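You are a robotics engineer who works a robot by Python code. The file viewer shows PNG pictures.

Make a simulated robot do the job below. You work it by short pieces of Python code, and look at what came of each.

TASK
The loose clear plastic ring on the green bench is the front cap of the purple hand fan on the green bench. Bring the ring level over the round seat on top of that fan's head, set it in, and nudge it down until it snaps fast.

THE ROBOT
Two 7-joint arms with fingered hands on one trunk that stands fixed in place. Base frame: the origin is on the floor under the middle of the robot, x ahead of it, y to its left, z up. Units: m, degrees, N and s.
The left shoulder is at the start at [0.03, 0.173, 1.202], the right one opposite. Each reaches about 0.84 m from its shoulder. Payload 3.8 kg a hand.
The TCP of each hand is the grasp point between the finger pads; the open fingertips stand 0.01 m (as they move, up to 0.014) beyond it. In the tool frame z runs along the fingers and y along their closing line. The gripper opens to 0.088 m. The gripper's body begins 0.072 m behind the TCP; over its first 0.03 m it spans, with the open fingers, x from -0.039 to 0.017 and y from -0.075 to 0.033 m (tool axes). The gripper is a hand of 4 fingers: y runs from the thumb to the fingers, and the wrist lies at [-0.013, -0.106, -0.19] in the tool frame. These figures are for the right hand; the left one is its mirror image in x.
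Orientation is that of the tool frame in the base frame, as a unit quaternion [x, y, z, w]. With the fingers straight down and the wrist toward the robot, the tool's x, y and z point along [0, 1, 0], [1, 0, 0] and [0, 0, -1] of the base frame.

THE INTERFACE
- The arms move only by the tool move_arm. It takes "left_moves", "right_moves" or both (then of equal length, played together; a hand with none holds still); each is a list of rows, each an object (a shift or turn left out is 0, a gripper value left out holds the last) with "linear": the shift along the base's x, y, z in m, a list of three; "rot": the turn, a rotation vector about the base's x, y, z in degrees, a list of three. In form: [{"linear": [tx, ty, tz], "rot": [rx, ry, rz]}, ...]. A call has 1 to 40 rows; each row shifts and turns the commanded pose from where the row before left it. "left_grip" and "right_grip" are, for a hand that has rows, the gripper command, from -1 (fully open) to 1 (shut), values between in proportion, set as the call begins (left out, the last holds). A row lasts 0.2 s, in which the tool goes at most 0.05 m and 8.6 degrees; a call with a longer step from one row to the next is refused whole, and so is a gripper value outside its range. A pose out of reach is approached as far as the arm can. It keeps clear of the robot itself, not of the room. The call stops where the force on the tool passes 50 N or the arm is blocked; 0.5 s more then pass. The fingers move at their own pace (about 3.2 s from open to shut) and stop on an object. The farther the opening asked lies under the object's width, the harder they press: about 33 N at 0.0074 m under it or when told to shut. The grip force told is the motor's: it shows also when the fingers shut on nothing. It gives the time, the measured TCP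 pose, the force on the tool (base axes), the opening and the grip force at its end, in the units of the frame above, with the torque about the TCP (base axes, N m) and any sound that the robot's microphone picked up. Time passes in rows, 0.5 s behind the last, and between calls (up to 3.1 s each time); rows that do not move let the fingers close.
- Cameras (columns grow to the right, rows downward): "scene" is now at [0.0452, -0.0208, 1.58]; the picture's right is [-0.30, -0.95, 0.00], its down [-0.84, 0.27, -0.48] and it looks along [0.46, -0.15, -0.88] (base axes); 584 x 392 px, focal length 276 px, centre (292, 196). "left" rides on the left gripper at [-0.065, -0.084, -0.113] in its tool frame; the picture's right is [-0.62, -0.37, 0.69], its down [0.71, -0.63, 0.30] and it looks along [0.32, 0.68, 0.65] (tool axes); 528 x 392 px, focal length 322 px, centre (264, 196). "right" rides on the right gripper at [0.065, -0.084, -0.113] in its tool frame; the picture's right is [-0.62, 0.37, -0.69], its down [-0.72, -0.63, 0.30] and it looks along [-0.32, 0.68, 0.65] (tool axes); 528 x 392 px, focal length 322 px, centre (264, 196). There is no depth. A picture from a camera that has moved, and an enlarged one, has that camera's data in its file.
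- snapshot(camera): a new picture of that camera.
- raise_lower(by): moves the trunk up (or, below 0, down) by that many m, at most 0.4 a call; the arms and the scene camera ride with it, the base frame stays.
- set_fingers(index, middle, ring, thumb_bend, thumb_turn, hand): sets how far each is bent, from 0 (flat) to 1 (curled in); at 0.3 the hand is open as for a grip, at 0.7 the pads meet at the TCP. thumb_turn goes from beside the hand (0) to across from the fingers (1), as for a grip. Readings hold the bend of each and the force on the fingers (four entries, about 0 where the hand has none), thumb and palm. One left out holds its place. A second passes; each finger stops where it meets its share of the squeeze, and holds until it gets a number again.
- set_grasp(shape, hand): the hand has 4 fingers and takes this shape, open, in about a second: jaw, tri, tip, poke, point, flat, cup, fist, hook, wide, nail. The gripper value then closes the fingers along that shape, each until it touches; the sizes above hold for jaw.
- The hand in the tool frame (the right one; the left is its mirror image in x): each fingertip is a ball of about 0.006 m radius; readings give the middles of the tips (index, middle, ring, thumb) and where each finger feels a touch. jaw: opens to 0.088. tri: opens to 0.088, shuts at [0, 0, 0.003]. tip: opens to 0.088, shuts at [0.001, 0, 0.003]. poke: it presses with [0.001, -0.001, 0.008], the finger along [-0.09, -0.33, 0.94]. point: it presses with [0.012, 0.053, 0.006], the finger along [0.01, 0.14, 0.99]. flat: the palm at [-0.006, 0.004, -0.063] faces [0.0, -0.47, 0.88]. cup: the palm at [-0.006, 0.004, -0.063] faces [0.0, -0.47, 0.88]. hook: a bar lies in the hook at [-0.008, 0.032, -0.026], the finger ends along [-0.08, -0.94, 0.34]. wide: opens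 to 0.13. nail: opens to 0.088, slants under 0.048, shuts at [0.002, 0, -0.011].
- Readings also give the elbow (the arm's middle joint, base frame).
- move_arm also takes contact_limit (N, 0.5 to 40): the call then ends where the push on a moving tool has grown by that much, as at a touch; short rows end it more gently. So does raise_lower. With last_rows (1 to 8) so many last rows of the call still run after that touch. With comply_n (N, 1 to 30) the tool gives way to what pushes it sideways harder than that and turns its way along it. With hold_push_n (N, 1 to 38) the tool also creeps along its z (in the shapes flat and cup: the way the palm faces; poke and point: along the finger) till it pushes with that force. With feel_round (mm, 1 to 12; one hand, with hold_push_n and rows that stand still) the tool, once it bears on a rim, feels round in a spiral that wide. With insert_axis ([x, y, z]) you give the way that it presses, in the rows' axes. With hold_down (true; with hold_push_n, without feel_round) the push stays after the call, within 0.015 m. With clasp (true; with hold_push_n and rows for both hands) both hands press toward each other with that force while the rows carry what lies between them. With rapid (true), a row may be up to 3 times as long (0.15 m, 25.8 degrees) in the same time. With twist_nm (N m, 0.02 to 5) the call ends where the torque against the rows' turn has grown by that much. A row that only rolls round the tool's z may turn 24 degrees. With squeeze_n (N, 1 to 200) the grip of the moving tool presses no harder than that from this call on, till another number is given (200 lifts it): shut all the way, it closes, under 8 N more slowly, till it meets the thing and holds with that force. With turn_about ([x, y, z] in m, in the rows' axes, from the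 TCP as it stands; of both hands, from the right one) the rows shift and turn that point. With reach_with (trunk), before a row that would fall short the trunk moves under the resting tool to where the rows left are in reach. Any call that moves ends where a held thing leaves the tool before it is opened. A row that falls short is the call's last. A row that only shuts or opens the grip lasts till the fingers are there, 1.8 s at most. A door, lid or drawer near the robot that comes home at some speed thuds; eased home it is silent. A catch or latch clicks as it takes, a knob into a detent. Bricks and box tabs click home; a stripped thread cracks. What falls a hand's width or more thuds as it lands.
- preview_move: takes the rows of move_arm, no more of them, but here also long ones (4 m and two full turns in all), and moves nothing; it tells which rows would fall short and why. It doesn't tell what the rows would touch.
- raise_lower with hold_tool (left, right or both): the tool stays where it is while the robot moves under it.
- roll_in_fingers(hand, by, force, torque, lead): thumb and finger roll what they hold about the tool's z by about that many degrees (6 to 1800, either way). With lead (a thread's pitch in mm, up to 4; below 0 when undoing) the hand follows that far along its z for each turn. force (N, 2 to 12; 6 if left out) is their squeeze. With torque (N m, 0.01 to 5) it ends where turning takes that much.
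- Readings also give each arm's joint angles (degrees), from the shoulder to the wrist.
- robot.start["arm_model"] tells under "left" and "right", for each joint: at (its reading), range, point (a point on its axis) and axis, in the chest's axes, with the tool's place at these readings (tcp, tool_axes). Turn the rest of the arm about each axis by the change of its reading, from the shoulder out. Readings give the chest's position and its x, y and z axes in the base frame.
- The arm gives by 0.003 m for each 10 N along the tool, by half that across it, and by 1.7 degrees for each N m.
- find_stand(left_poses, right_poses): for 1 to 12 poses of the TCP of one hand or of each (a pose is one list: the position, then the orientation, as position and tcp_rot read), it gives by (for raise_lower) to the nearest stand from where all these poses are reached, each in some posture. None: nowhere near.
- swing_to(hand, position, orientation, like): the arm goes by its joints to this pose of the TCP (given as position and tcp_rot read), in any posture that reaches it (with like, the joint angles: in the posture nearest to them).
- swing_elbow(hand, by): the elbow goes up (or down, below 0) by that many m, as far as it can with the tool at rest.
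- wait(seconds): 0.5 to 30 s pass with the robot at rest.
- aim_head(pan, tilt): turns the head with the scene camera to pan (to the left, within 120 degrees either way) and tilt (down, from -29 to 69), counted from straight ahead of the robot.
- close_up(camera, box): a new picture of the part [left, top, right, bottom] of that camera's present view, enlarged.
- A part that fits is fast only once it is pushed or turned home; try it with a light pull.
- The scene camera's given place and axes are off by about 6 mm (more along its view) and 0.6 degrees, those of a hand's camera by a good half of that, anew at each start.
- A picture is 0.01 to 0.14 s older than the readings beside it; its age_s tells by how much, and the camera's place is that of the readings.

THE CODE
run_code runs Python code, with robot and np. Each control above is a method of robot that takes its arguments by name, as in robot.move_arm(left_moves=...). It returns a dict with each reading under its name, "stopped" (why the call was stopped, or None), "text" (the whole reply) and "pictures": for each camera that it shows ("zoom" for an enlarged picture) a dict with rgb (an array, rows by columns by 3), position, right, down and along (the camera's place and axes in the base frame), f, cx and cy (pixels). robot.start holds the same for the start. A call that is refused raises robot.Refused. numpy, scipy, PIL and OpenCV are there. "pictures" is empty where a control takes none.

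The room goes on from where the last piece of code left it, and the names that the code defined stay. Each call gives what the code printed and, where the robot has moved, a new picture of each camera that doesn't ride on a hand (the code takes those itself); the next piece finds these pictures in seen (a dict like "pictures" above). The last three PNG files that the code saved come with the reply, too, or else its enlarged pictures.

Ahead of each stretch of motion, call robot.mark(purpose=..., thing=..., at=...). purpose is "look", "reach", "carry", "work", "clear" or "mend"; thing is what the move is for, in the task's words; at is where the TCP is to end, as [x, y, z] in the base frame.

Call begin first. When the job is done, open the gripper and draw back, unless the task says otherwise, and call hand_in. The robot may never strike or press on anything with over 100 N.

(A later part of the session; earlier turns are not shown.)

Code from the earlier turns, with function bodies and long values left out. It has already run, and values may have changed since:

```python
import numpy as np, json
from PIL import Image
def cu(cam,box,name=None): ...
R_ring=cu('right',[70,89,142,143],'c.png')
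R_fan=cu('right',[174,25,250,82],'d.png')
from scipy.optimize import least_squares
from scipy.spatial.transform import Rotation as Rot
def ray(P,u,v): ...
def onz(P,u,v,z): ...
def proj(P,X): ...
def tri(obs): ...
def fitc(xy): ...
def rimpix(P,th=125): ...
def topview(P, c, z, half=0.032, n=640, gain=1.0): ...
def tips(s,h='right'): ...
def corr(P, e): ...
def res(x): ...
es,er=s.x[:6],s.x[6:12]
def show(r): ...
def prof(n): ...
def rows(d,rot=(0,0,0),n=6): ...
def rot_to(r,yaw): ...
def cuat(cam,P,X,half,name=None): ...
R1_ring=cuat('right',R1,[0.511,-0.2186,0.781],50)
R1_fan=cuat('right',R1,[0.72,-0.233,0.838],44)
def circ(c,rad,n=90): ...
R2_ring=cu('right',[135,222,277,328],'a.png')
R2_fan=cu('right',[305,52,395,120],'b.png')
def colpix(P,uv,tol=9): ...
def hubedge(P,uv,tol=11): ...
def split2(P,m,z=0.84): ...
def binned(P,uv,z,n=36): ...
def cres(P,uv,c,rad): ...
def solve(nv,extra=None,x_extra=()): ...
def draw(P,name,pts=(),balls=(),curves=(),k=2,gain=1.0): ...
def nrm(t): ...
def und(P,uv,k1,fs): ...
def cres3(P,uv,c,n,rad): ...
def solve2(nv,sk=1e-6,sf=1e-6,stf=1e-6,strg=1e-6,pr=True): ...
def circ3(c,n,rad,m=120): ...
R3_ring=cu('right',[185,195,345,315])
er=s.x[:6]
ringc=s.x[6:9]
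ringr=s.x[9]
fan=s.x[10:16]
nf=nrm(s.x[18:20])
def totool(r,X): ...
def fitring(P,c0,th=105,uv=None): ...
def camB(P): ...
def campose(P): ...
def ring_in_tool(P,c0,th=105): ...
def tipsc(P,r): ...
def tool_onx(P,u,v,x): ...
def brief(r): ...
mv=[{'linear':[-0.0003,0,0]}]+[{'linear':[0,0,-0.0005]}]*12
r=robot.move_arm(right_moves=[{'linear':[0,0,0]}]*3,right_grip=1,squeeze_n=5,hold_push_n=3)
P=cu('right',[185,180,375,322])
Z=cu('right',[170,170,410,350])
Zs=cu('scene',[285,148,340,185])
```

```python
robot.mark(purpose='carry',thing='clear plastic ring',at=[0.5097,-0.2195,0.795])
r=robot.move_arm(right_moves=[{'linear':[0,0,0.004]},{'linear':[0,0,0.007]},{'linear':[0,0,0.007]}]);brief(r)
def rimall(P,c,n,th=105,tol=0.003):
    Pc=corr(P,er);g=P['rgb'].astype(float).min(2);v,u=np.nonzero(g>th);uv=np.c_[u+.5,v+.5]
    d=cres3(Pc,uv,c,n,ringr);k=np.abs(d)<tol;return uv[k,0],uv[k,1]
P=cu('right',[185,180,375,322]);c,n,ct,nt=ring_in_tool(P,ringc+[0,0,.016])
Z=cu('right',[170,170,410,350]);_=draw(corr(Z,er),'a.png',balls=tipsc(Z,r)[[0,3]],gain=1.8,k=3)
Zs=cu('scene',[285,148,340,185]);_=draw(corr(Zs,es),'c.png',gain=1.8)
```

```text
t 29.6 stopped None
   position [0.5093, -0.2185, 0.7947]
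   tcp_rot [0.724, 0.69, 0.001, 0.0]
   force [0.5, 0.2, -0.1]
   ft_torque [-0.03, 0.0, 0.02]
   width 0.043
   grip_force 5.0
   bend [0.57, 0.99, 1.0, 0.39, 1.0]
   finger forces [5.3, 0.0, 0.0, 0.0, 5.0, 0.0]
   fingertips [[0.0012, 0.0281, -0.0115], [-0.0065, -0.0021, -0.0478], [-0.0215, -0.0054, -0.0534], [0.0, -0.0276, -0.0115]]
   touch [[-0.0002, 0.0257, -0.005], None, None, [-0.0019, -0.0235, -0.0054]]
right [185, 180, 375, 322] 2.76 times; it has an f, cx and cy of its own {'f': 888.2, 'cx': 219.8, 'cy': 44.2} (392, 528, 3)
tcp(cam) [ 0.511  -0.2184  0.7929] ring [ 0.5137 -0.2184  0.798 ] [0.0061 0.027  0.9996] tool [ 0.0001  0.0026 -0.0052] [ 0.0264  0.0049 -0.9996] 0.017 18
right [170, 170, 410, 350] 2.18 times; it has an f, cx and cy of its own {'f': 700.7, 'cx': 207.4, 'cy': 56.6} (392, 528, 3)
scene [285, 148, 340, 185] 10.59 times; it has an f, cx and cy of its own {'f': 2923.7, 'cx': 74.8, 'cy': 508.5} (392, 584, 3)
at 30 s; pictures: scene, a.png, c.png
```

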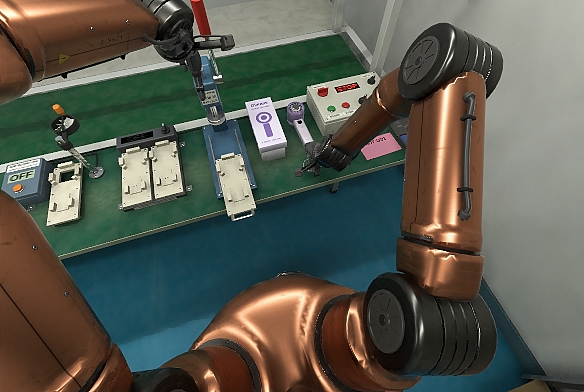

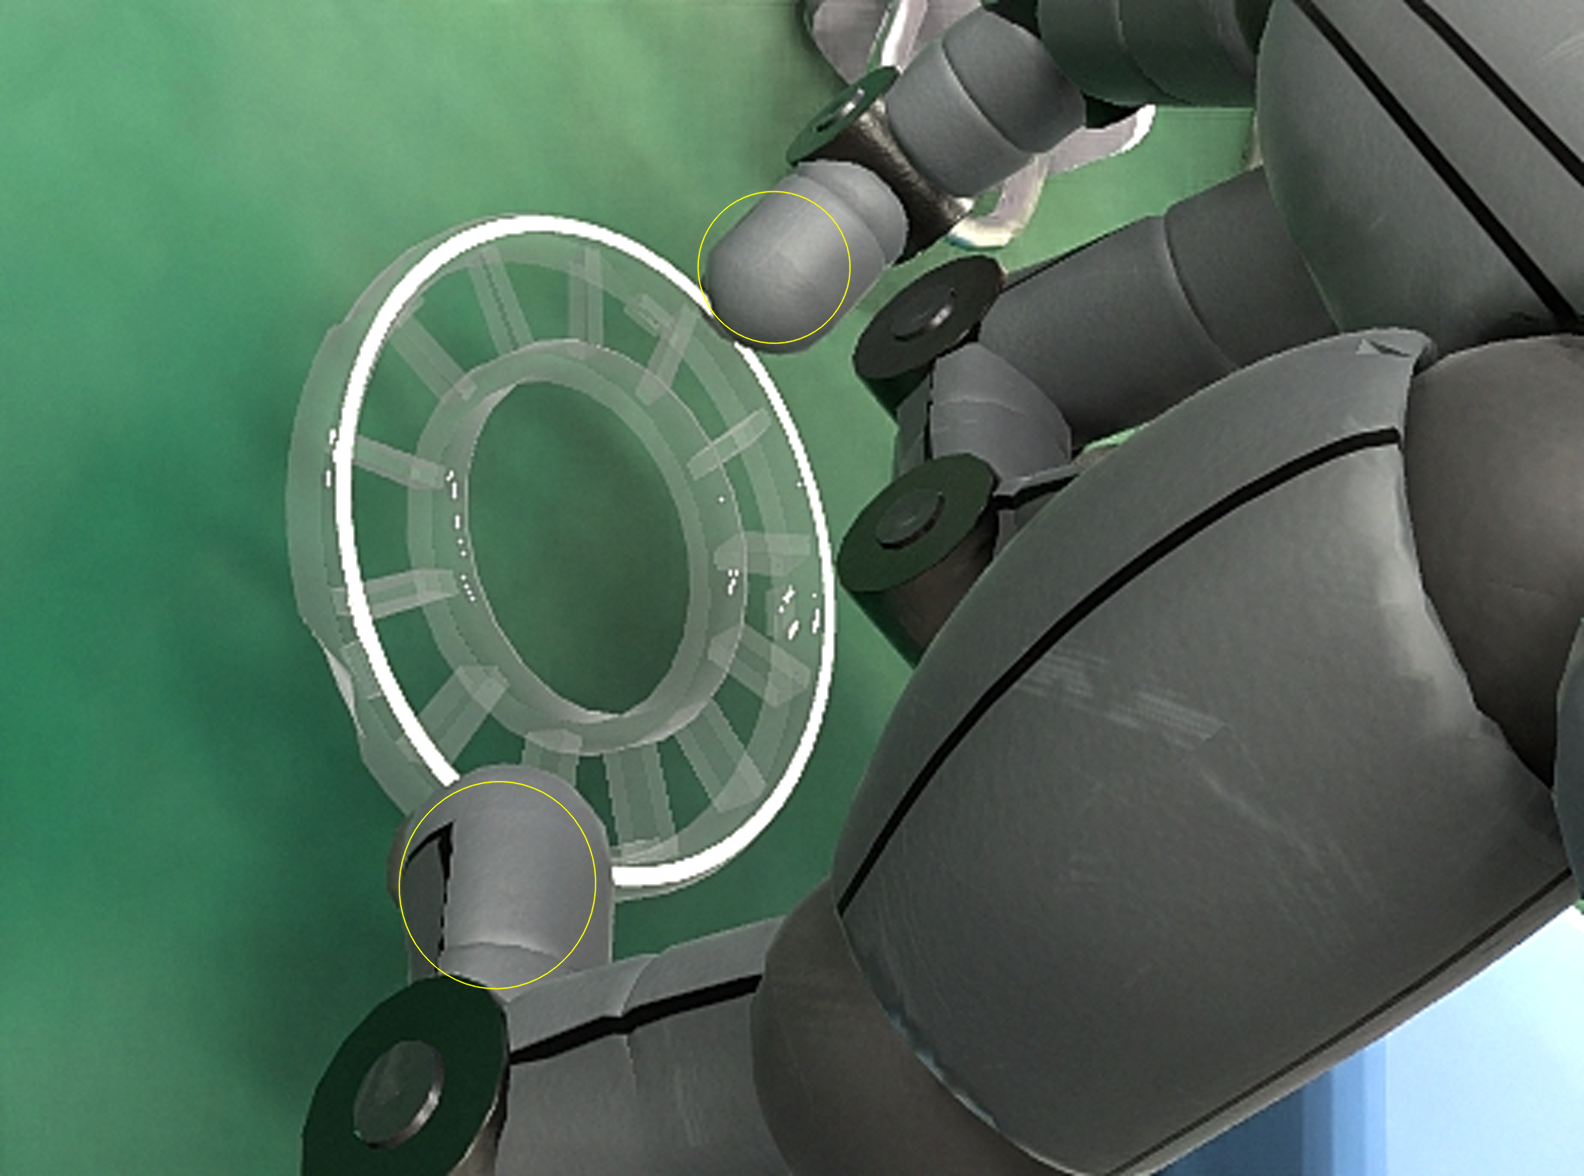

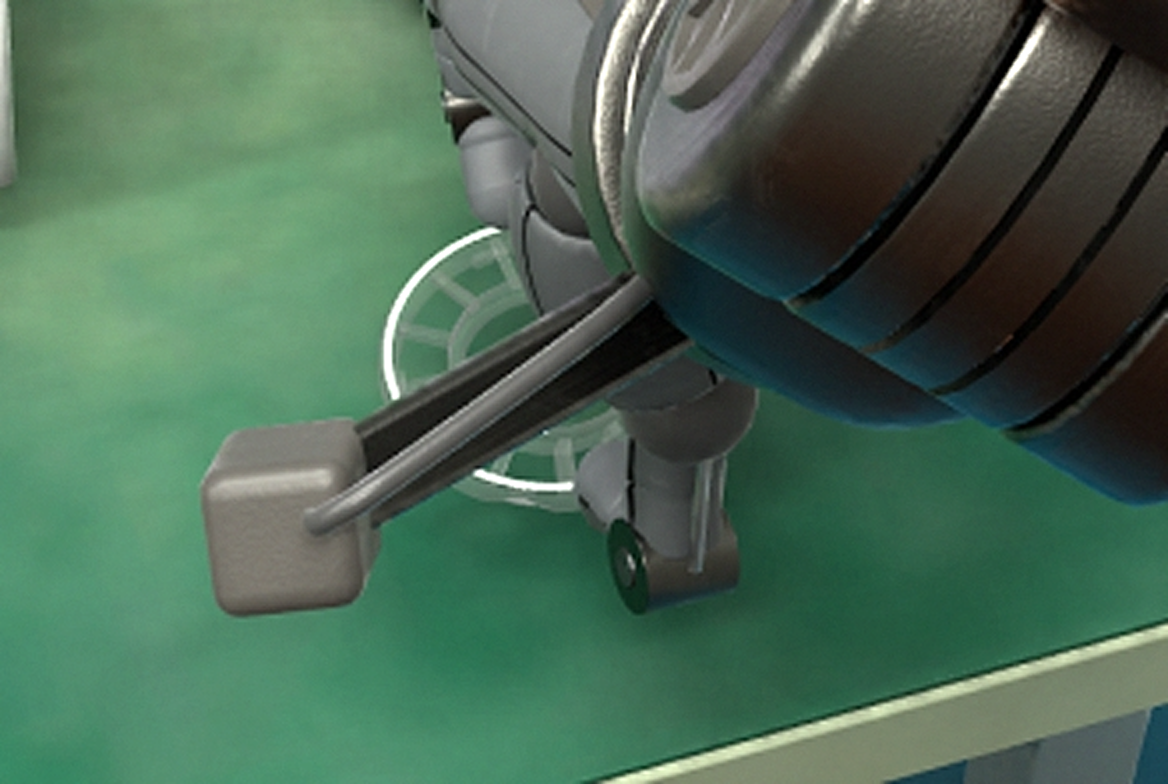

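```python
def binned3(Pc,u,v,c,n,rad,nb=48):
    d=ray(Pc,u,v);t=((c-Pc['position'])@n)/(d@n);X=Pc['position']+t[:,None]*d-c
    a=np.cross([0,1.,0],n);a/=np.linalg.norm(a);b=np.cross(n,a);an=np.arctan2(X@b,X@a);rr=np.linalg.norm(X,axis=1)
    k=((an+np.pi)/(2*np.pi)*nb).astype(int)%nb;cnt=np.bincount(k,minlength=nb);out=[]
    for i in range(nb):
        if cnt[i]>max(5,0.35*np.median(cnt[cnt>0])):
            m=an[k==i].mean();out.append(c+rr[k==i].mean()*(np.cos(m)*a+np.sin(m)*b))
    return proj(Pc,np.array(out))
def ringfit(P,ct,nt,th=105,tols=(0.002,0.0012,0.001),world=False):
    p_,Rt=campose(P);Pc=corr(P,er)
    c,n=(ct,nt) if world else (p_+Rt.apply(ct),Rt.apply(nt))
    for tol in tols:
        u,v=rimall(P,c,n,th,tol);uv=binned3(Pc,u,v,c,n,ringr);c,n,e_,k=fitring(P,c,uv=uv)
    ct,nt=Rt.inv().apply(c-p_),Rt.inv().apply(n)
    print('tcp(cam)',p_.round(4),'ring',c.round(4),n.round(4),'tool',ct.round(5),nt.round(4),round(e_*1e3,3),k)
    return c,n,ct,nt
c,n,ct,nt=ringfit(P,ct,nt)
r=robot.wait(seconds=1.0);brief(r)
P=cu('right',[185,180,375,322]);c,n,ct,nt=ringfit(P,ct,nt)
Pheld=P
R5=robot.snapshot(camera='right')['pictures']['right']
R5_fan=cuat('right',corr(R5,er),fan[:3],45,'b.png')
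Image.fromarray(topview(corr(P,er),c,c[2]-0.004,gain=2,n=800)).save('a.png')
```

```text
tcp(cam) [ 0.511  -0.2184  0.7929] ring [ 0.513  -0.218   0.7989] [0.0136 0.0302 0.9995] tool [ 0.00048  0.00195 -0.00603] [ 0.0299  0.0123 -0.9995] 0.024 43
t 30.6 stopped None
   position [0.5093, -0.2188, 0.7945]
   tcp_rot [0.724, 0.69, 0.0, -0.002]
   force [0.0, -0.4, -0.1]
   mean force [0.08, 0.2, -0.05]
   ft_torque [0.0, 0.0, -0.02]
   width 0.043
   grip_force 4.9
   bend [0.57, 0.99, 1.0, 0.39, 1.0]
   finger forces [5.4, 0.0, 0.0, 0.0, 5.0, 0.0]
   fingertips [[0.0012, 0.0281, -0.0115], [-0.0065, -0.0021, -0.0478], [-0.0215, -0.0054, -0.0534], [0.0, -0.0276, -0.0115]]
   touch [[-0.0002, 0.026, -0.0042], None, None, [-0.0014, -0.0218, -0.0048]]
right [185, 180, 375, 322] 2.76 times; it has an f, cx and cy of its own {'f': 888.2, 'cx': 219.8, 'cy': 44.2} (392, 528, 3)
tcp(cam) [ 0.511  -0.2187  0.7926] ring [ 0.513  -0.2183  0.7986] [0.0138 0.03   0.9995] tool [ 0.00046  0.00196 -0.00601] [ 0.0299  0.0121 -0.9995] 0.025 43
right [349, 32, 439, 98] 5.87 times; it has an f, cx and cy of its own {'f': 1887.6, 'cx': -498.7, 'cy': 964.5} (392, 528, 3)
at 31 s; pictures: scene, b.png, a.png
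```

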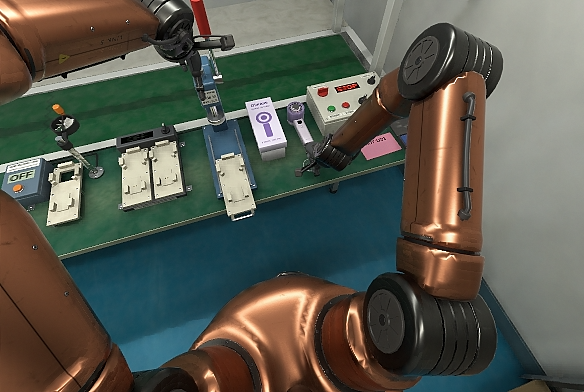

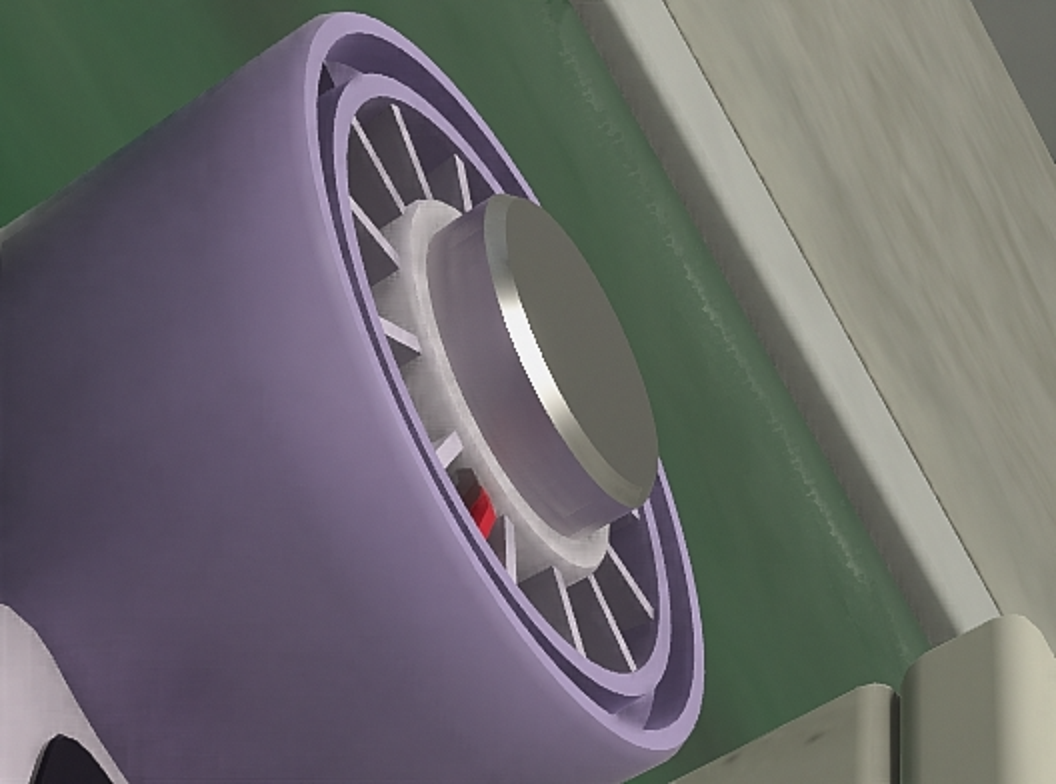

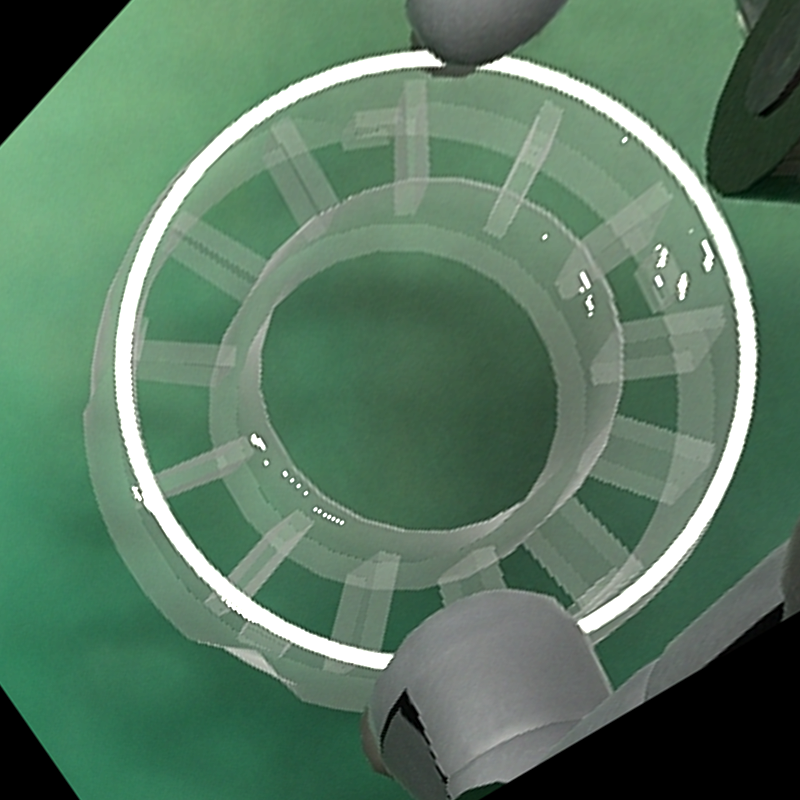

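```python
p_,Rt=campose(P);fc=fan[:3].copy()
def align(n,m):
    v=np.cross(n,m);return Rot.from_rotvec(v/np.linalg.norm(v)*np.arcsin(np.linalg.norm(v)))
dR=Rot.from_rotvec(nf*np.radians(-1.0))*align(n,nf)
goal=fc+nf*0.0195-(dR*Rt).apply(ct);print(goal,dR.as_rotvec(degrees=True))
N=14;t=np.linspace(0,1,N+1);ease=lambda x:0.5-0.5*np.cos(np.pi*np.clip(x,0,1))
D=goal-p_;path=np.c_[D[0]*ease(t/0.95),D[1]*ease(t/0.95),(D[2]+0.014)*ease(t/0.55)-0.014*ease((t-0.6)/0.4)]
w=np.diff(ease(t));rv=dR.as_rotvec(degrees=True)
mv=[{'linear':[float(x) for x in d_],'rot':[float(x) for x in rv*w_]} for d_,w_ in zip(np.diff(path,axis=0),w)]
print((path+p_).round(3));pv=robot.preview_move(right_moves=mv);print(pv['text'])
if 'every row is in reach' in pv['text']:
    robot.mark(purpose='carry',thing='clear plastic ring',at=[float(x) for x in goal])
    r=robot.move_arm(right_moves=mv);brief(r)
    P=cu('right',[150,180,380,350],'a.png');P6=P;r6=r
    Zs=cu('scene',[268,88,323,125],'c.png')
```

```text
[ 0.71428063 -0.23664076  0.85395132] [ 1.71099508 -2.64944425 -0.9445331 ]
[[ 0.511 -0.219  0.793]
 [ 0.514 -0.219  0.796]
 [ 0.522 -0.22   0.804]
 [ 0.536 -0.221  0.817]
 [ 0.553 -0.222  0.833]
 [ 0.574 -0.224  0.847]
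 [ 0.597 -0.226  0.859]
 [ 0.621 -0.228  0.866]
 [ 0.645 -0.23   0.868]
 [ 0.666 -0.232  0.868]
 [ 0.685 -0.234  0.865]
 [ 0.7   -0.235  0.862]
 [ 0.71  -0.236  0.858]
 [ 0.714 -0.237  0.855]
 [ 0.714 -0.237  0.854]]
every row is in reach
right fingertips at the last pose, as now bent (base frame): [[0.739, -0.238, 0.868], [0.707, -0.245, 0.903], [0.703, -0.259, 0.907], [0.684, -0.236, 0.865]]
t 33.7 stopped None
   position [0.7119, -0.2365, 0.8552]
   tcp_rot [0.731, 0.682, 0.028, 0.005]
   force [0.5, 0.0, -1.7]
   ft_torque [0.0, 0.02, 0.03]
   width 0.043
   grip_force 4.4
   bend [0.57, 0.99, 1.0, 0.39, 1.0]
   finger forces [5.5, 0.1, 0.0, 0.0, 5.2, 0.0]
   fingertips [[-0.0007, 0.0274, -0.0108], [-0.0065, -0.0021, -0.0478], [-0.021, -0.0043, -0.0541], [0.0009, -0.0265, -0.0109]]
   touch [[-0.0008, 0.0261, -0.0049], None, None, [0.0003, -0.0231, -0.0051]]
right [150, 180, 380, 350] 2.30 times; it has an f, cx and cy of its own {'f': 738.6, 'cx': 261.7, 'cy': 37.6} (392, 528, 3)
scene [268, 88, 323, 125] 10.59 times; it has an f, cx and cy of its own {'f': 2923.7, 'cx': 254.9, 'cy': 1144.2} (392, 584, 3)
at 34 s; pictures: scene, a.png, c.png
```

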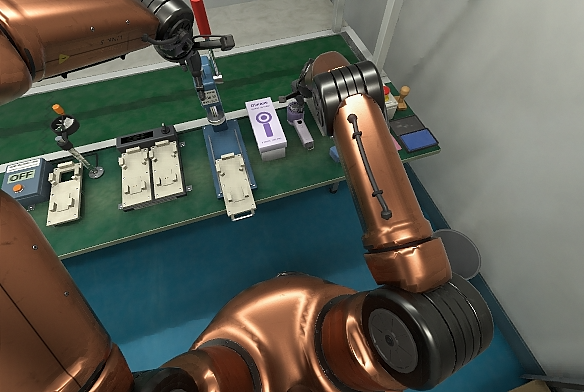

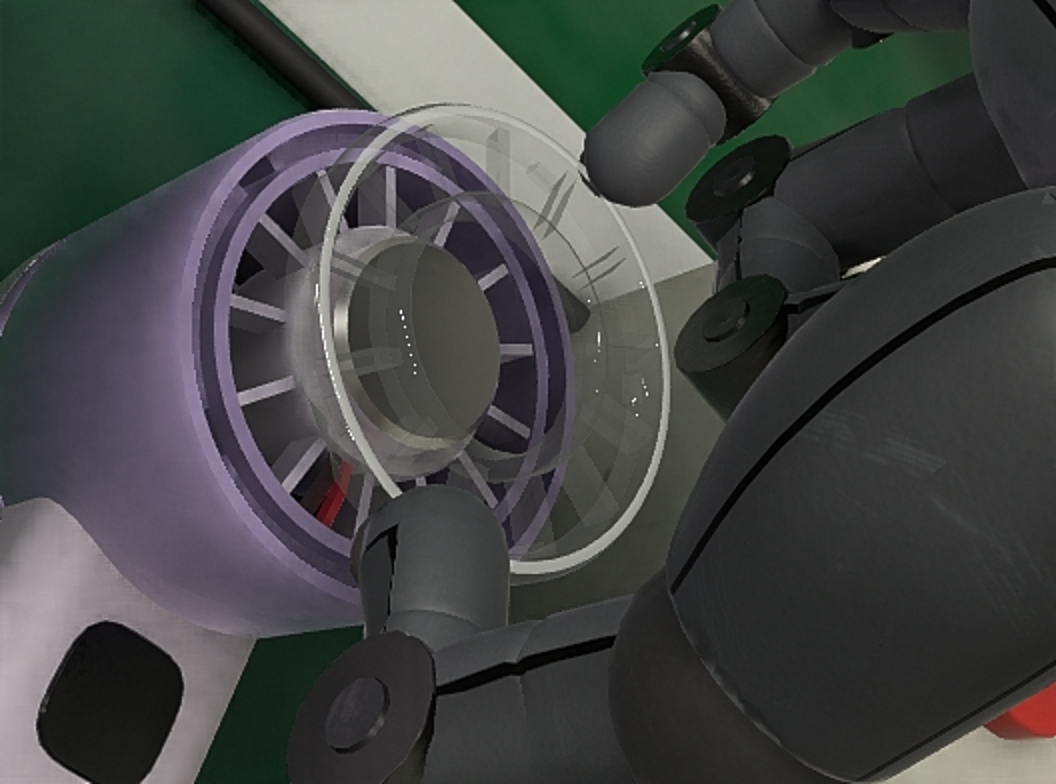

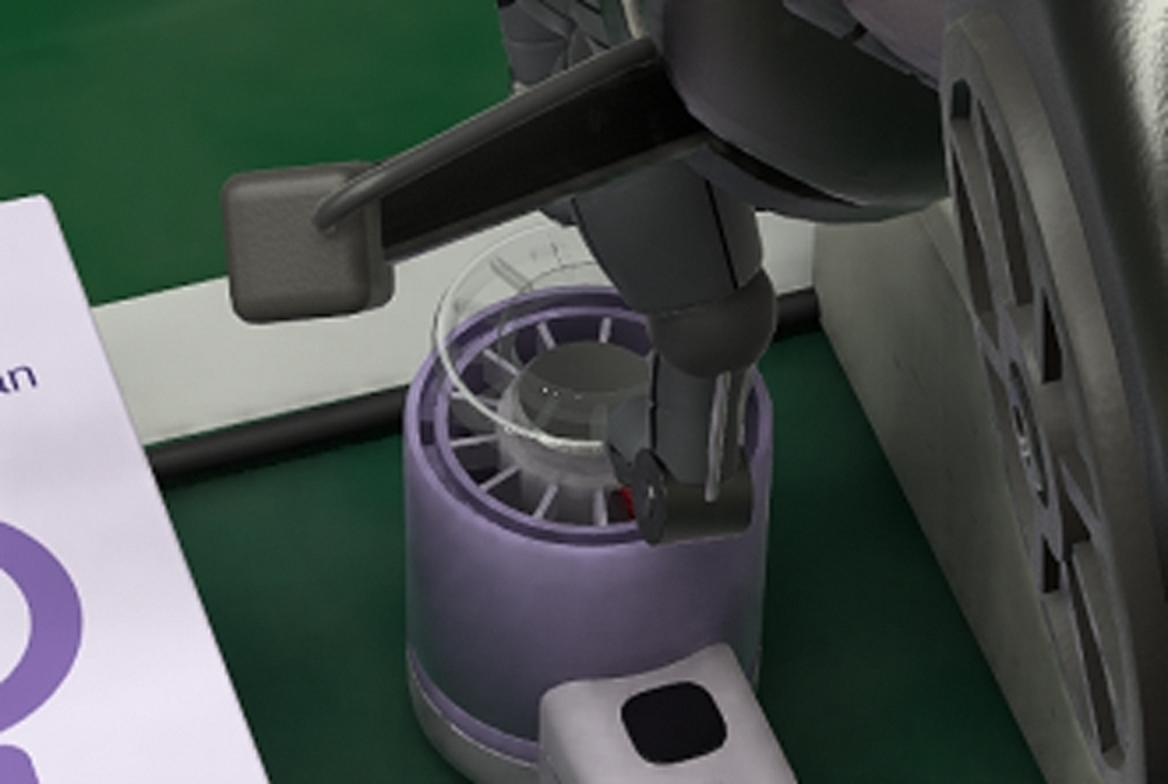

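```python
from scipy.ndimage import map_coordinates, gaussian_filter1d
def basis(n):
    a=np.cross([0,1.,0],n);a/=np.linalg.norm(a);return a,np.cross(n,a)
def edges(Pc,c,n,rad,sign,win=0.0007,na=90,ch=None,ming=12):
    # sign +1: brighter outward
    img=Pc['rgb'].astype(float);g=img.mean(2) if ch is None else img@np.array(ch)
    a,b=basis(n);rs=np.arange(-win-0.0003,win+0.00031,0.00004);out=[]
    for an in np.arange(na)*2*np.pi/na:
        pr=0
        for da in(-.02,-.01,0,.01,.02):
            X=c+(rad+rs)[:,None]*(np.cos(an+da)*a+np.sin(an+da)*b);uv=proj(Pc,X)-.5
            pr=pr+map_coordinates(g,[uv[:,1],uv[:,0]],order=1,cval=np.nan)/5
        if np.isnan(pr).any():continue
        d=sign*gaussian_filter1d(pr,3,order=1);m=np.abs(rs)<=win;i=np.argmax(np.where(m,d,-1e9))
        if d[i]*10<ming or d[i]<d[i-1] or d[i]<d[i+1]:continue
        o=0.5*(d[i-1]-d[i+1])/(d[i-1]-2*d[i]+d[i+1]);out.append(c+(rad+rs[i]+o*4e-5)*(np.cos(an)*a+np.sin(an)*b))
    return proj(Pc,np.array(out)) if out else np.zeros((0,2))
FANM=[[0.0269,0.0,+1],[0.0240,-0.0004,-1],[0.0224,-0.0004,+1]]
RINGM=[[0.0243,0,-1],[0.0231,0,+1]]
def fitmodel(Pc,M,c,n,wins=(0.001,0.0006,0.0004,0.0003),fixn=False,ch=None):
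    for win in wins:
        E=[edges(Pc,c+n*h,n,rad,sg,win,ch=ch) for rad,h,sg in M]
        def f(x):
            nn=n if fixn else nrm(x[3:5])
            return np.concatenate([cres3(Pc,e,x[:3]+nn*h,nn,rad) for e,(rad,h,sg) in zip(E,M)]+[1e-6*x[3:5]])/5e-5
        s=least_squares(f,np.r_[c,n[:2]/n[2]],x_scale=1e-3,loss='cauchy' if win<0.0007 else 'soft_l1');c=s.x[:3]
        if not fixn:n=nrm(s.x[3:5])
    E=[e[np.abs(cres3(Pc,e,c+n*h,n,rad))<0.00025] for e,(rad,h,sg) in zip(E,M)]
    print('  fit',c.round(5),n.round(4),[(len(e),round(1e3*np.median(cres3(Pc,e,c+n*h,n,rad)),3),round(1e3*np.std(cres3(Pc,e,c+n*h,n,rad)),3)) for e,(rad,h,sg) in zip(E,M)])
    return c,n,E
np.set_printoptions(legacy='1.25',suppress=True)
P6=cu('right',[160,195,320,315]);Pc=corr(P6,er);p_,Rt=campose(P6)
c6,n6,E6r=fitmodel(Pc,RINGM,p_+Rt.apply(ct),Rt.apply(nt),ch=[0,1,0])
f6,nf6,E6f=fitmodel(Pc,FANM,fc,nf,wins=(0.0014,0.001,0.001),fixn=True,ch=[0,0,1])
f6,nf6,E6f=fitmodel(Pc,FANM,f6,nf,ch=[0,0,1])
cur_=[(circ3(c6,n6,m[0]),(255,0,0)) for m in RINGM]+[(circ3(f6+nf6*m[1],nf6,m[0]),(255,255,0)) for m in FANM]+[(circ3(f6+nf6*.005,nf6,.0112),(0,255,255))]
_=draw(Pc,'a.png',curves=cur_,k=3,gain=1.4)
d=c6-f6;print('height',d@nf6,'lateral',d-(d@nf6)*nf6)
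```

```text
right [160, 195, 320, 315] 3.27 times; it has an f, cx and cy of its own {'f': 1051.1, 'cx': 342.4, 'cy': 3.3} (392, 528, 3)
  fit [ 0.71422 -0.23728  0.86104] [-0.0281  0.0037  0.9996] [(62, -0.032, 0.043), (81, 0.021, 0.028)]
  fit [ 0.71818 -0.23771  0.8401 ] [-0.0321  0.0003  0.9995] [(77, 0.028, 0.078), (74, 0.098, 0.083), (74, -0.085, 0.066)]
  fit [ 0.71839 -0.23788  0.83977] [-0.0413 -0.0003  0.9991] [(77, -0.006, 0.02), (76, 0.058, 0.033), (74, -0.119, 0.024)]
height 0.02142309182547244 lateral [-0.00327778  0.00059831 -0.00013536]
at 34 s; pictures: a.png
```

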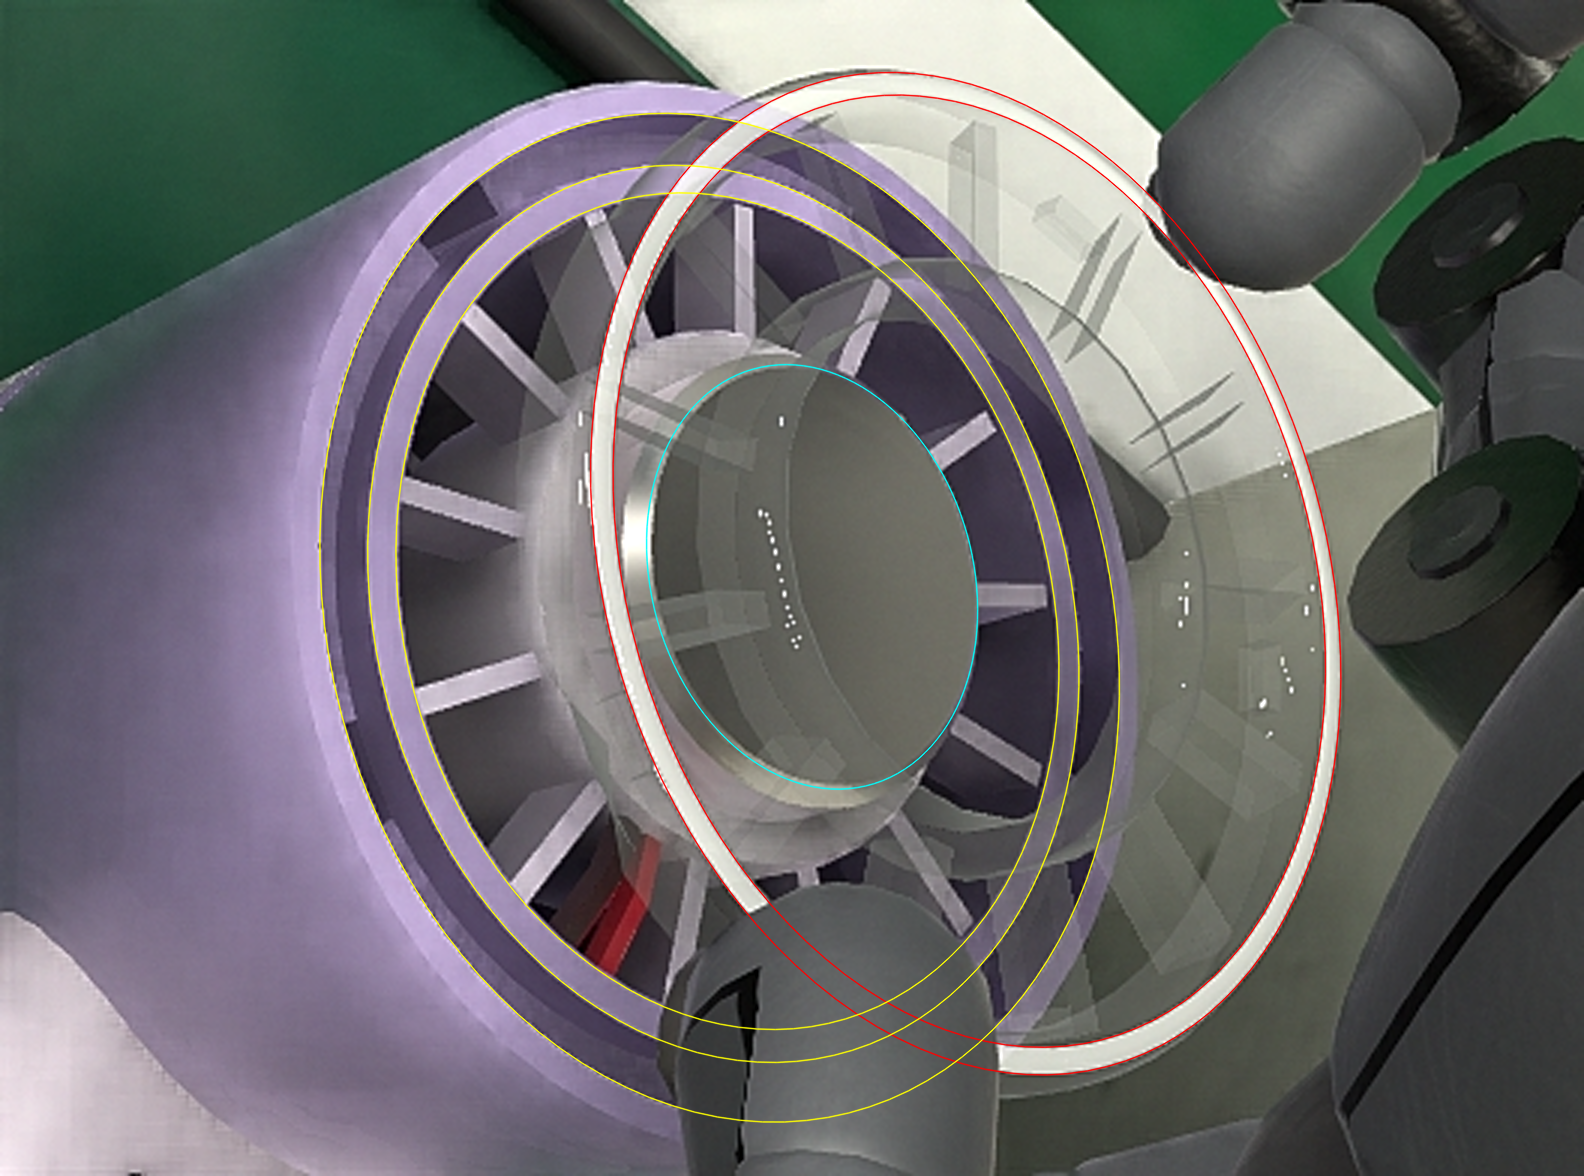

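```python
FANM=[[0.0269,0.0,+1],[0.02406,-0.0004,-1],[0.02228,-0.0004,+1]]
RINGM=[[0.02427,0,-1],[0.02312,0,+1]]
print('fan, single views')
FV=[]
for Pv in(R_fan,R1_fan,R2_fan,R5_fan,P6):
    Pc_=corr(Pv,er);f_,n_,E_=fitmodel(Pc_,FANM,fc if Pv is not P6 else f6,nf,wins=(0.002,0.0014,0.001,0.001),fixn=True,ch=[0,0,1]);f_,n_,E_=fitmodel(Pc_,FANM,f_,nf,ch=[0,0,1]);FV.append((Pv,E_));print('     dist',np.linalg.norm(f_-Pc_['position']))
print('ring, single views')
for Pv in(R_ring,R1_ring,R2_ring,R3_ring):
    Pc_=corr(Pv,er);f_,n_,E_=fitmodel(Pc_,RINGM,ringc,nrm([0,0]),ch=[0,1,0]);print('     dist',np.linalg.norm(f_-Pc_['position']))
Zs=cu('scene',[278,95,314,119]);Sc=corr(Zs,es)
def fit2d(Pc,M,c,n,wins,ch):
    for win in wins:
        E=[edges(Pc,c+n*h,n,rad,sg,win,ch=ch,ming=5) for rad,h,sg in M]
        s=least_squares(lambda x:np.concatenate([cres3(Pc,e,c+np.r_[x,0]+n*h,n,rad) for e,(rad,h,sg) in zip(E,M)])/1.5e-4,[0,0],x_scale=1e-3,loss='soft_l1');c=c+np.r_[s.x,0]
    return c
fs=fit2d(Sc,FANM,onz(Sc,*(np.array([(590/2-254.9)/2923.7,(415/2-1144.2)/2923.7])*Zs['f']+[Zs['cx'],Zs['cy']]),f6[2]),nf6,(.0015,.001,.0008,.0006),[0,0,1])
cs=fit2d(Sc,RINGM,fs+c6-f6,n6,(.001,.0008,.0006),[0,1,0]);print('scene rel',cs-fs,'hand rel',c6-f6)
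_=draw(Sc,'a.png',curves=[(circ3(fs+c6-f6,n6,.0237),(255,0,0))]+[(circ3(fs+nf6*m[1],nf6,m[0]),(255,255,0)) for m in FANM[:1]],gain=1.3)
```

```text
fan, single views
  fit [ 0.71819 -0.23473  0.84013] [-0.0321  0.0003  0.9995] [(88, -0.004, 0.091), (88, 0.028, 0.088), (88, 0.01, 0.076)]
  fit [ 0.72029 -0.23451  0.83872] [-0.0377 -0.003   0.9993] [(90, -0.015, 0.035), (88, 0.02, 0.028), (88, -0.003, 0.037)]
     dist 0.5719682654820901
  fit [ 0.71568 -0.23821  0.84071] [-0.0321  0.0003  0.9995] [(66, -0.017, 0.079), (68, 0.052, 0.1), (68, -0.006, 0.078)]
  fit [ 0.71957 -0.23793  0.83877] [-0.0383  0.0002  0.9993] [(68, -0.023, 0.048), (73, 0.039, 0.032), (73, -0.011, 0.049)]
     dist 0.5320687242930177
  fit [ 0.71648 -0.23673  0.84125] [-0.0321  0.0003  0.9995] [(58, -0.012, 0.159), (63, -0.025, 0.158), (69, -0.037, 0.15)]
  fit [ 0.71901 -0.23755  0.84039] [-0.0405 -0.0016  0.9992] [(90, -0.015, 0.025), (78, 0.022, 0.033), (72, -0.005, 0.034)]
     dist 0.3197262766164445
  fit [ 0.71703 -0.23535  0.83989] [-0.0321  0.0003  0.9995] [(36, -0.003, 0.153), (41, -0.035, 0.145), (49, -0.047, 0.147)]
  fit [ 0.72043 -0.23642  0.83915] [-0.0411 -0.0006  0.9992] [(77, -0.02, 0.037), (73, 0.023, 0.032), (69, 0.0, 0.042)]
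     dist 0.312423737576519
  fit [ 0.71807 -0.23764  0.84025] [-0.0321  0.0003  0.9995] [(77, -0.006, 0.079), (75, 0.016, 0.086), (74, 0.004, 0.067)]
  fit [ 0.71842 -0.2379   0.83974] [-0.0417 -0.0003  0.9991] [(77, -0.004, 0.02), (77, 0.002, 0.039), (74, 0.002, 0.023)]
     dist 0.1724258819655164
ring, single views
  fit [ 0.51079 -0.22004  0.78431] [0.0024 0.0004 1.    ] [(90, -0.0, 0.035), (90, -0.003, 0.037)]
     dist 0.45920452665343675
  fit [ 0.51057 -0.2228   0.7834 ] [0.0014 0.0015 1.    ] [(90, 0.006, 0.057), (89, -0.009, 0.039)]
     dist 0.3983417241405139
  fit [ 0.51077 -0.22203  0.78415] [-0.0014 -0.0003  1.    ] [(78, 0.004, 0.028), (78, -0.005, 0.015)]
     dist 0.1909766113496849
  fit [ 0.5107  -0.22119  0.78305] [ 0.0008 -0.0006  1.    ] [(76, 0.013, 0.041), (75, -0.013, 0.017)]
     dist 0.16213079662375637
scene [278, 95, 314, 119] 16.00 times; it has an f, cx and cy of its own {'f': 4415.3, 'cx': 228.0, 'cy': 1620.0} (392, 584, 3)
scene rel [-0.00444288  0.00019524  0.02126944] hand rel [-0.00416295  0.00059147  0.02126944]
at 34 s; pictures: a.png
```

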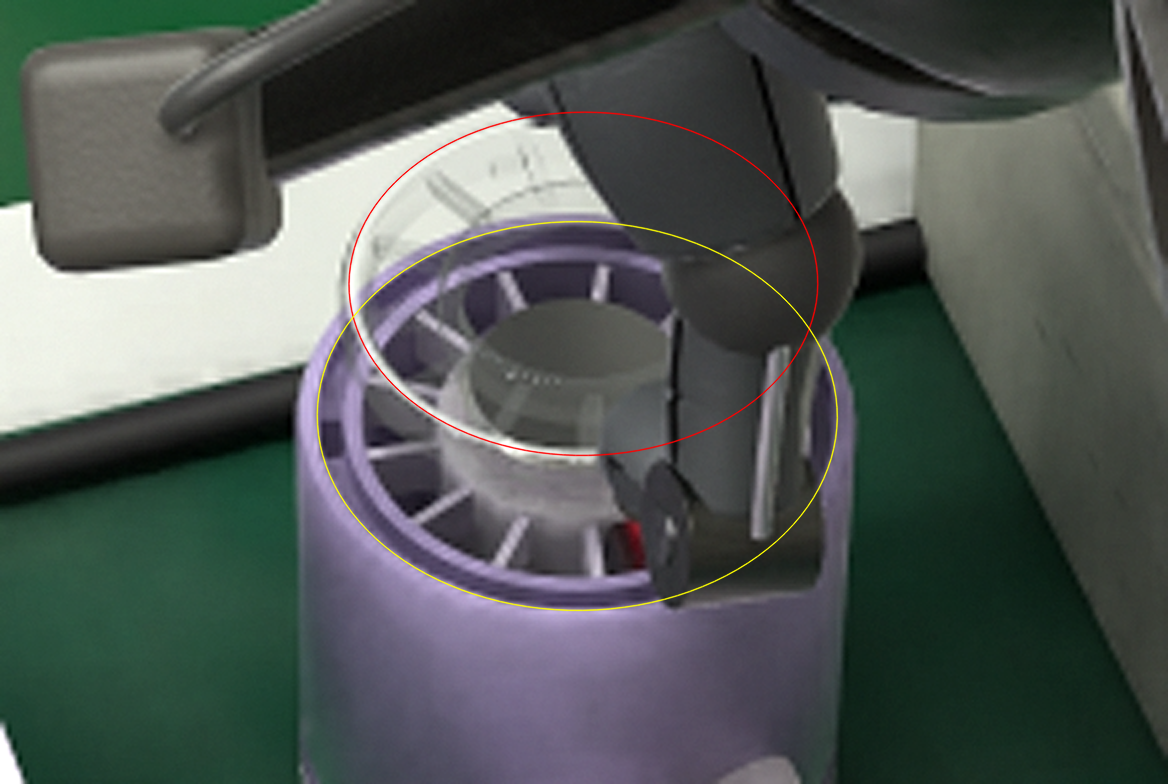

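```python
FANM=[[m[0]*0.9962,m[1],m[2]] for m in FANM]
def measure(cr,nr,f,nfv,name='a.png',box=[170,180,340,308],held=True):
    P=cu('right',box);Pc=corr(P,er);p_,Rt=campose(P)
    if held: cr,nr=p_+Rt.apply(ct),Rt.apply(nt)
    c,n,_=fitmodel(Pc,RINGM,cr,nr,ch=[-0.5,1.5,-0.2])
    f,_,_=fitmodel(Pc,FANM,f,nfv,wins=(0.0014,0.001,0.001),fixn=True,ch=[0,0,1]);f,nfv,_=fitmodel(Pc,FANM,f,nfv,ch=[0,0,1])
    cur_=[(circ3(c,n,m[0]),(255,0,0)) for m in RINGM[:1]]+[(circ3(f+nfv*m[1],nfv,m[0]),(255,255,0)) for m in FANM[:1]]+[(circ3(f+nfv*.005,nfv,.01115),(0,255,255))]
    draw(Pc,name,curves=cur_,k=3,gain=1.4)
    d=c-f;h=d@nfv;lat=d-h*nfv;print('height',round(h,5),'lateral',lat.round(5),'tilt',np.degrees(n-nfv).round(2),'ring in tool',Rt.inv().apply(c-p_).round(5))
    return dict(c=c,n=n,f=f,nf=nfv,h=h,lat=lat,p=p_,R=Rt,P=P)
m=measure(None,None,f6,nf6,box=[160,195,320,315])
dR=align(m['n'],m['nf']);goal=m['f']+m['nf']*0.0112-dR.apply(m['c']-m['p'])
robot.mark(purpose='carry',thing='clear plastic ring',at=[float(x) for x in goal])
r=robot.move_arm(right_moves=rows(goal-m['p'],dR.as_rotvec(degrees=True),5));brief(r)
m=measure(None,None,m['f'],m['nf'])
```

```text
right [160, 195, 320, 315] 3.27 times; it has an f, cx and cy of its own {'f': 1051.1, 'cx': 342.4, 'cy': 3.3} (392, 528, 3)
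  fit [ 0.71421 -0.23728  0.86104] [-0.0274  0.004   0.9996] [(62, -0.004, 0.04), (82, 0.006, 0.026)]
  fit [ 0.71805 -0.23761  0.84025] [-0.0413 -0.0003  0.9991] [(77, -0.006, 0.02), (76, 0.002, 0.04), (74, 0.002, 0.023)]
  fit [ 0.71806 -0.23762  0.84023] [-0.0416 -0.0004  0.9991] [(77, -0.004, 0.02), (77, 0.003, 0.04), (74, 0.004, 0.023)]
height 0.02096 lateral [-0.00298  0.00035 -0.00012] tilt [0.81 0.25 0.03] ring in tool [ 0.00087  0.00219 -0.00582]
t 35.1 stopped None
   position [0.7156, -0.2378, 0.8455]
   tcp_rot [0.731, 0.682, 0.034, 0.01]
   force [0.1, -0.4, 0.3]
   ft_torque [0.07, -0.03, -0.02]
   width 0.0421
   grip_force 4.9
   bend [0.58, 0.99, 1.0, 0.38, 1.0]
   finger forces [3.8, 0.1, 0.0, 0.1, 3.6, 0.0]
   fingertips [[-0.0001, 0.0272, -0.0108], [-0.0065, -0.0021, -0.0478], [-0.021, -0.0043, -0.0541], [-0.0005, -0.028, -0.0116]]
   touch [[0.0003, 0.0255, -0.0052], None, None, [-0.0011, -0.0248, -0.0055]]
right [170, 180, 340, 308] 3.06 times; it has an f, cx and cy of its own {'f': 985.4, 'cx': 291.6, 'cy': 49.0} (392, 528, 3)
  fit [ 0.71711 -0.2371   0.85005] [-0.0586  0.0321  0.9978] [(59, 0.0, 0.04), (80, 0.002, 0.023)]
  fit [ 0.71919 -0.23638  0.83935] [-0.0416 -0.0004  0.9991] [(70, -0.001, 0.027), (74, -0.003, 0.028), (72, 0.004, 0.032)]
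  fit [ 0.71911 -0.23633  0.83944] [-0.0404 -0.0014  0.9992] [(73, -0.005, 0.032), (76, -0.003, 0.026), (74, 0.006, 0.028)]
height 0.01068 lateral [-0.00157 -0.00075 -0.00006] tilt [-1.05  1.92 -0.08] ring in tool [ 0.00036  0.00107 -0.00545]
at 35 s; pictures: scene, a.png
```

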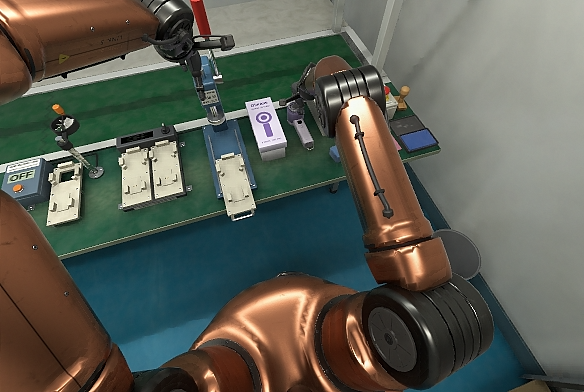

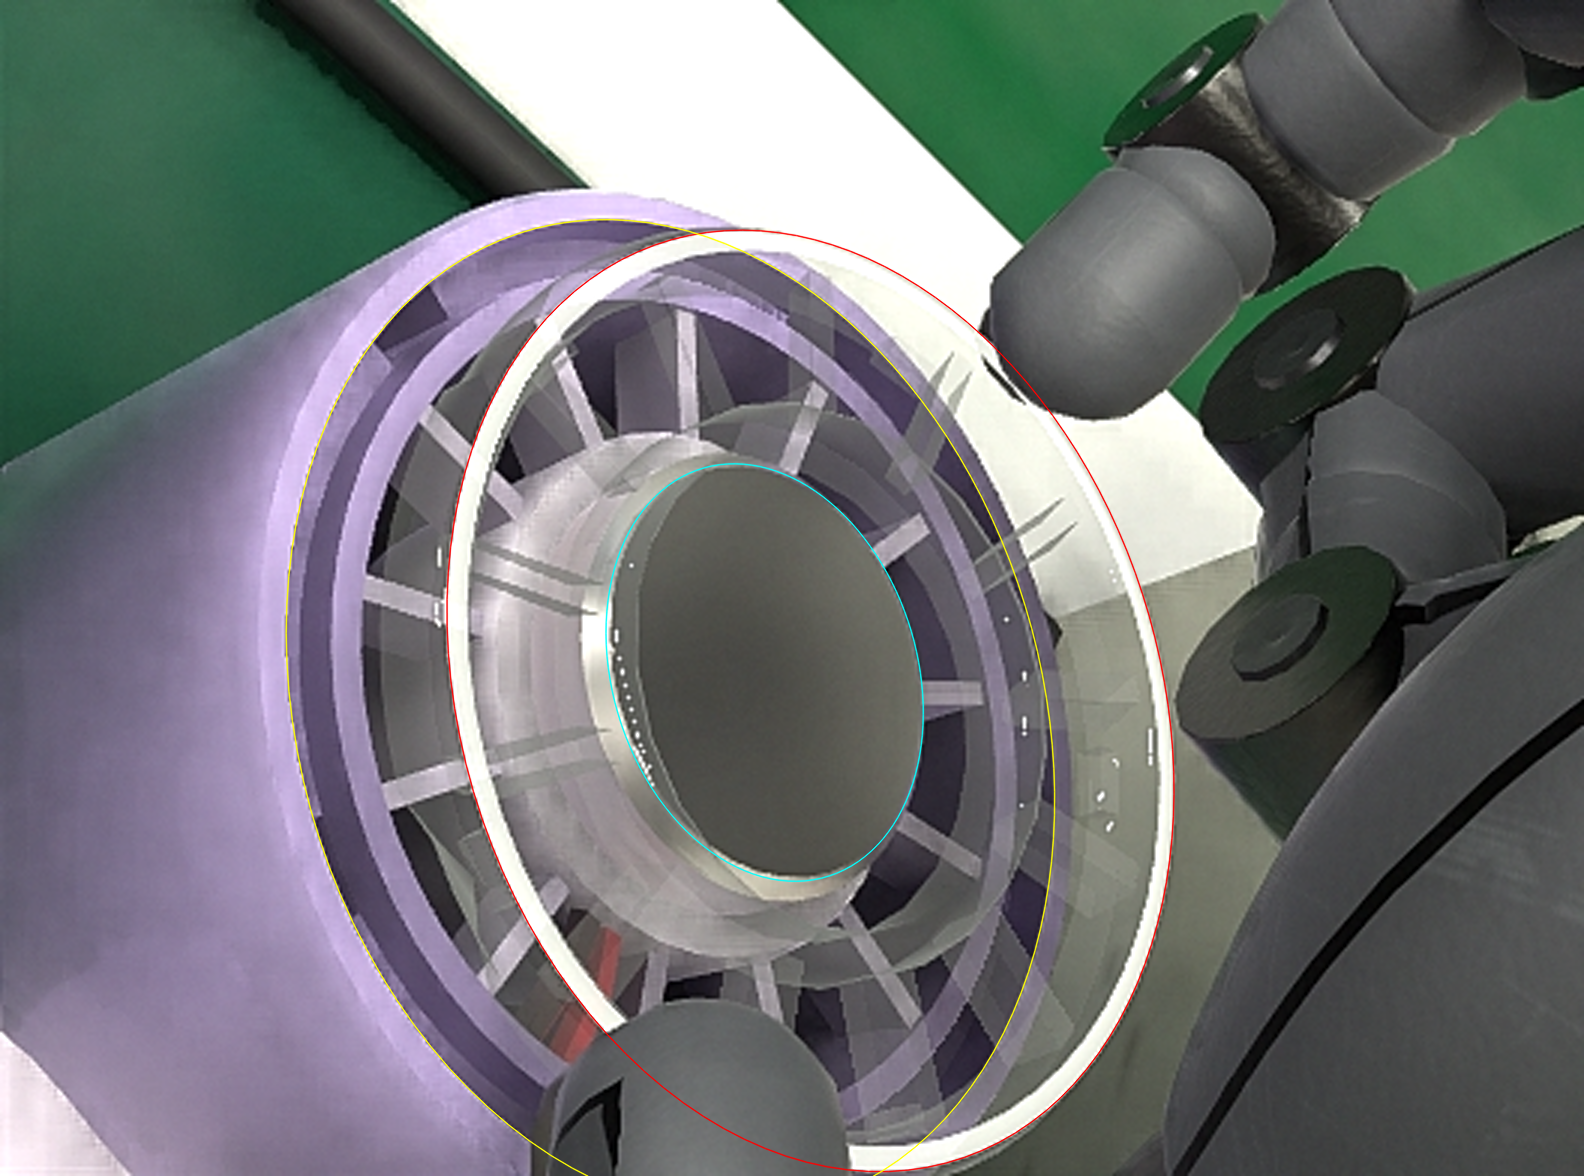

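```python
ct,nt=m['R'].inv().apply(m['c']-m['p']),m['R'].inv().apply(m['n'])
dR=align(m['n'],m['nf']);g1=m['f']+m['nf']*0.0105-dR.apply(m['c']-m['p']);goal=g1-m['nf']*0.002
robot.mark(purpose='carry',thing='clear plastic ring',at=[float(x) for x in goal])
mv=rows(g1-m['p'],dR.as_rotvec(degrees=True),3)+[{'linear':[float(x) for x in -m['nf']*0.000667]}]*3
r=robot.move_arm(right_moves=mv,contact_limit=1.5);brief(r)
m=measure(None,None,m['f'],m['nf'])
```

```text
t 36.5 stopped None
   position [0.7174, -0.236, 0.8442]
   tcp_rot [0.731, 0.681, 0.04, -0.011]
   force [0.8, 0.9, 0.0]
   ft_torque [-0.02, -0.01, -0.03]
   width 0.0421
   grip_force 5.2
   bend [0.58, 0.99, 1.0, 0.38, 1.0]
   finger forces [3.9, 0.0, 0.0, 0.0, 3.5, 0.0]
   fingertips [[-0.0001, 0.0272, -0.0108], [-0.0065, -0.0021, -0.0478], [-0.021, -0.0043, -0.0541], [-0.0005, -0.028, -0.0116]]
   touch [[-0.0001, 0.0243, -0.0052], None, None, [-0.0012, -0.0238, -0.0047]]
right [170, 180, 340, 308] 3.06 times; it has an f, cx and cy of its own {'f': 985.4, 'cx': 291.6, 'cy': 49.0} (392, 528, 3)
  fit [ 0.71899 -0.23757  0.84944] [-0.0396 -0.0019  0.9992] [(59, 0.0, 0.047), (81, 0.002, 0.022)]
  fit [ 0.71882 -0.23742  0.84016] [-0.0404 -0.0014  0.9992] [(63, -0.007, 0.033), (65, -0.006, 0.041), (72, 0.011, 0.033)]
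  fit [ 0.71889 -0.23745  0.84008] [-0.0399  0.0008  0.9992] [(68, -0.007, 0.032), (69, -0.004, 0.039), (74, 0.01, 0.029)]
height 0.00935 lateral [ 0.00048 -0.00013  0.00002] tilt [ 0.02 -0.15  0.  ] ring in tool [ 0.00036  0.00107 -0.00545]
at 36 s; pictures: scene, a.png
```

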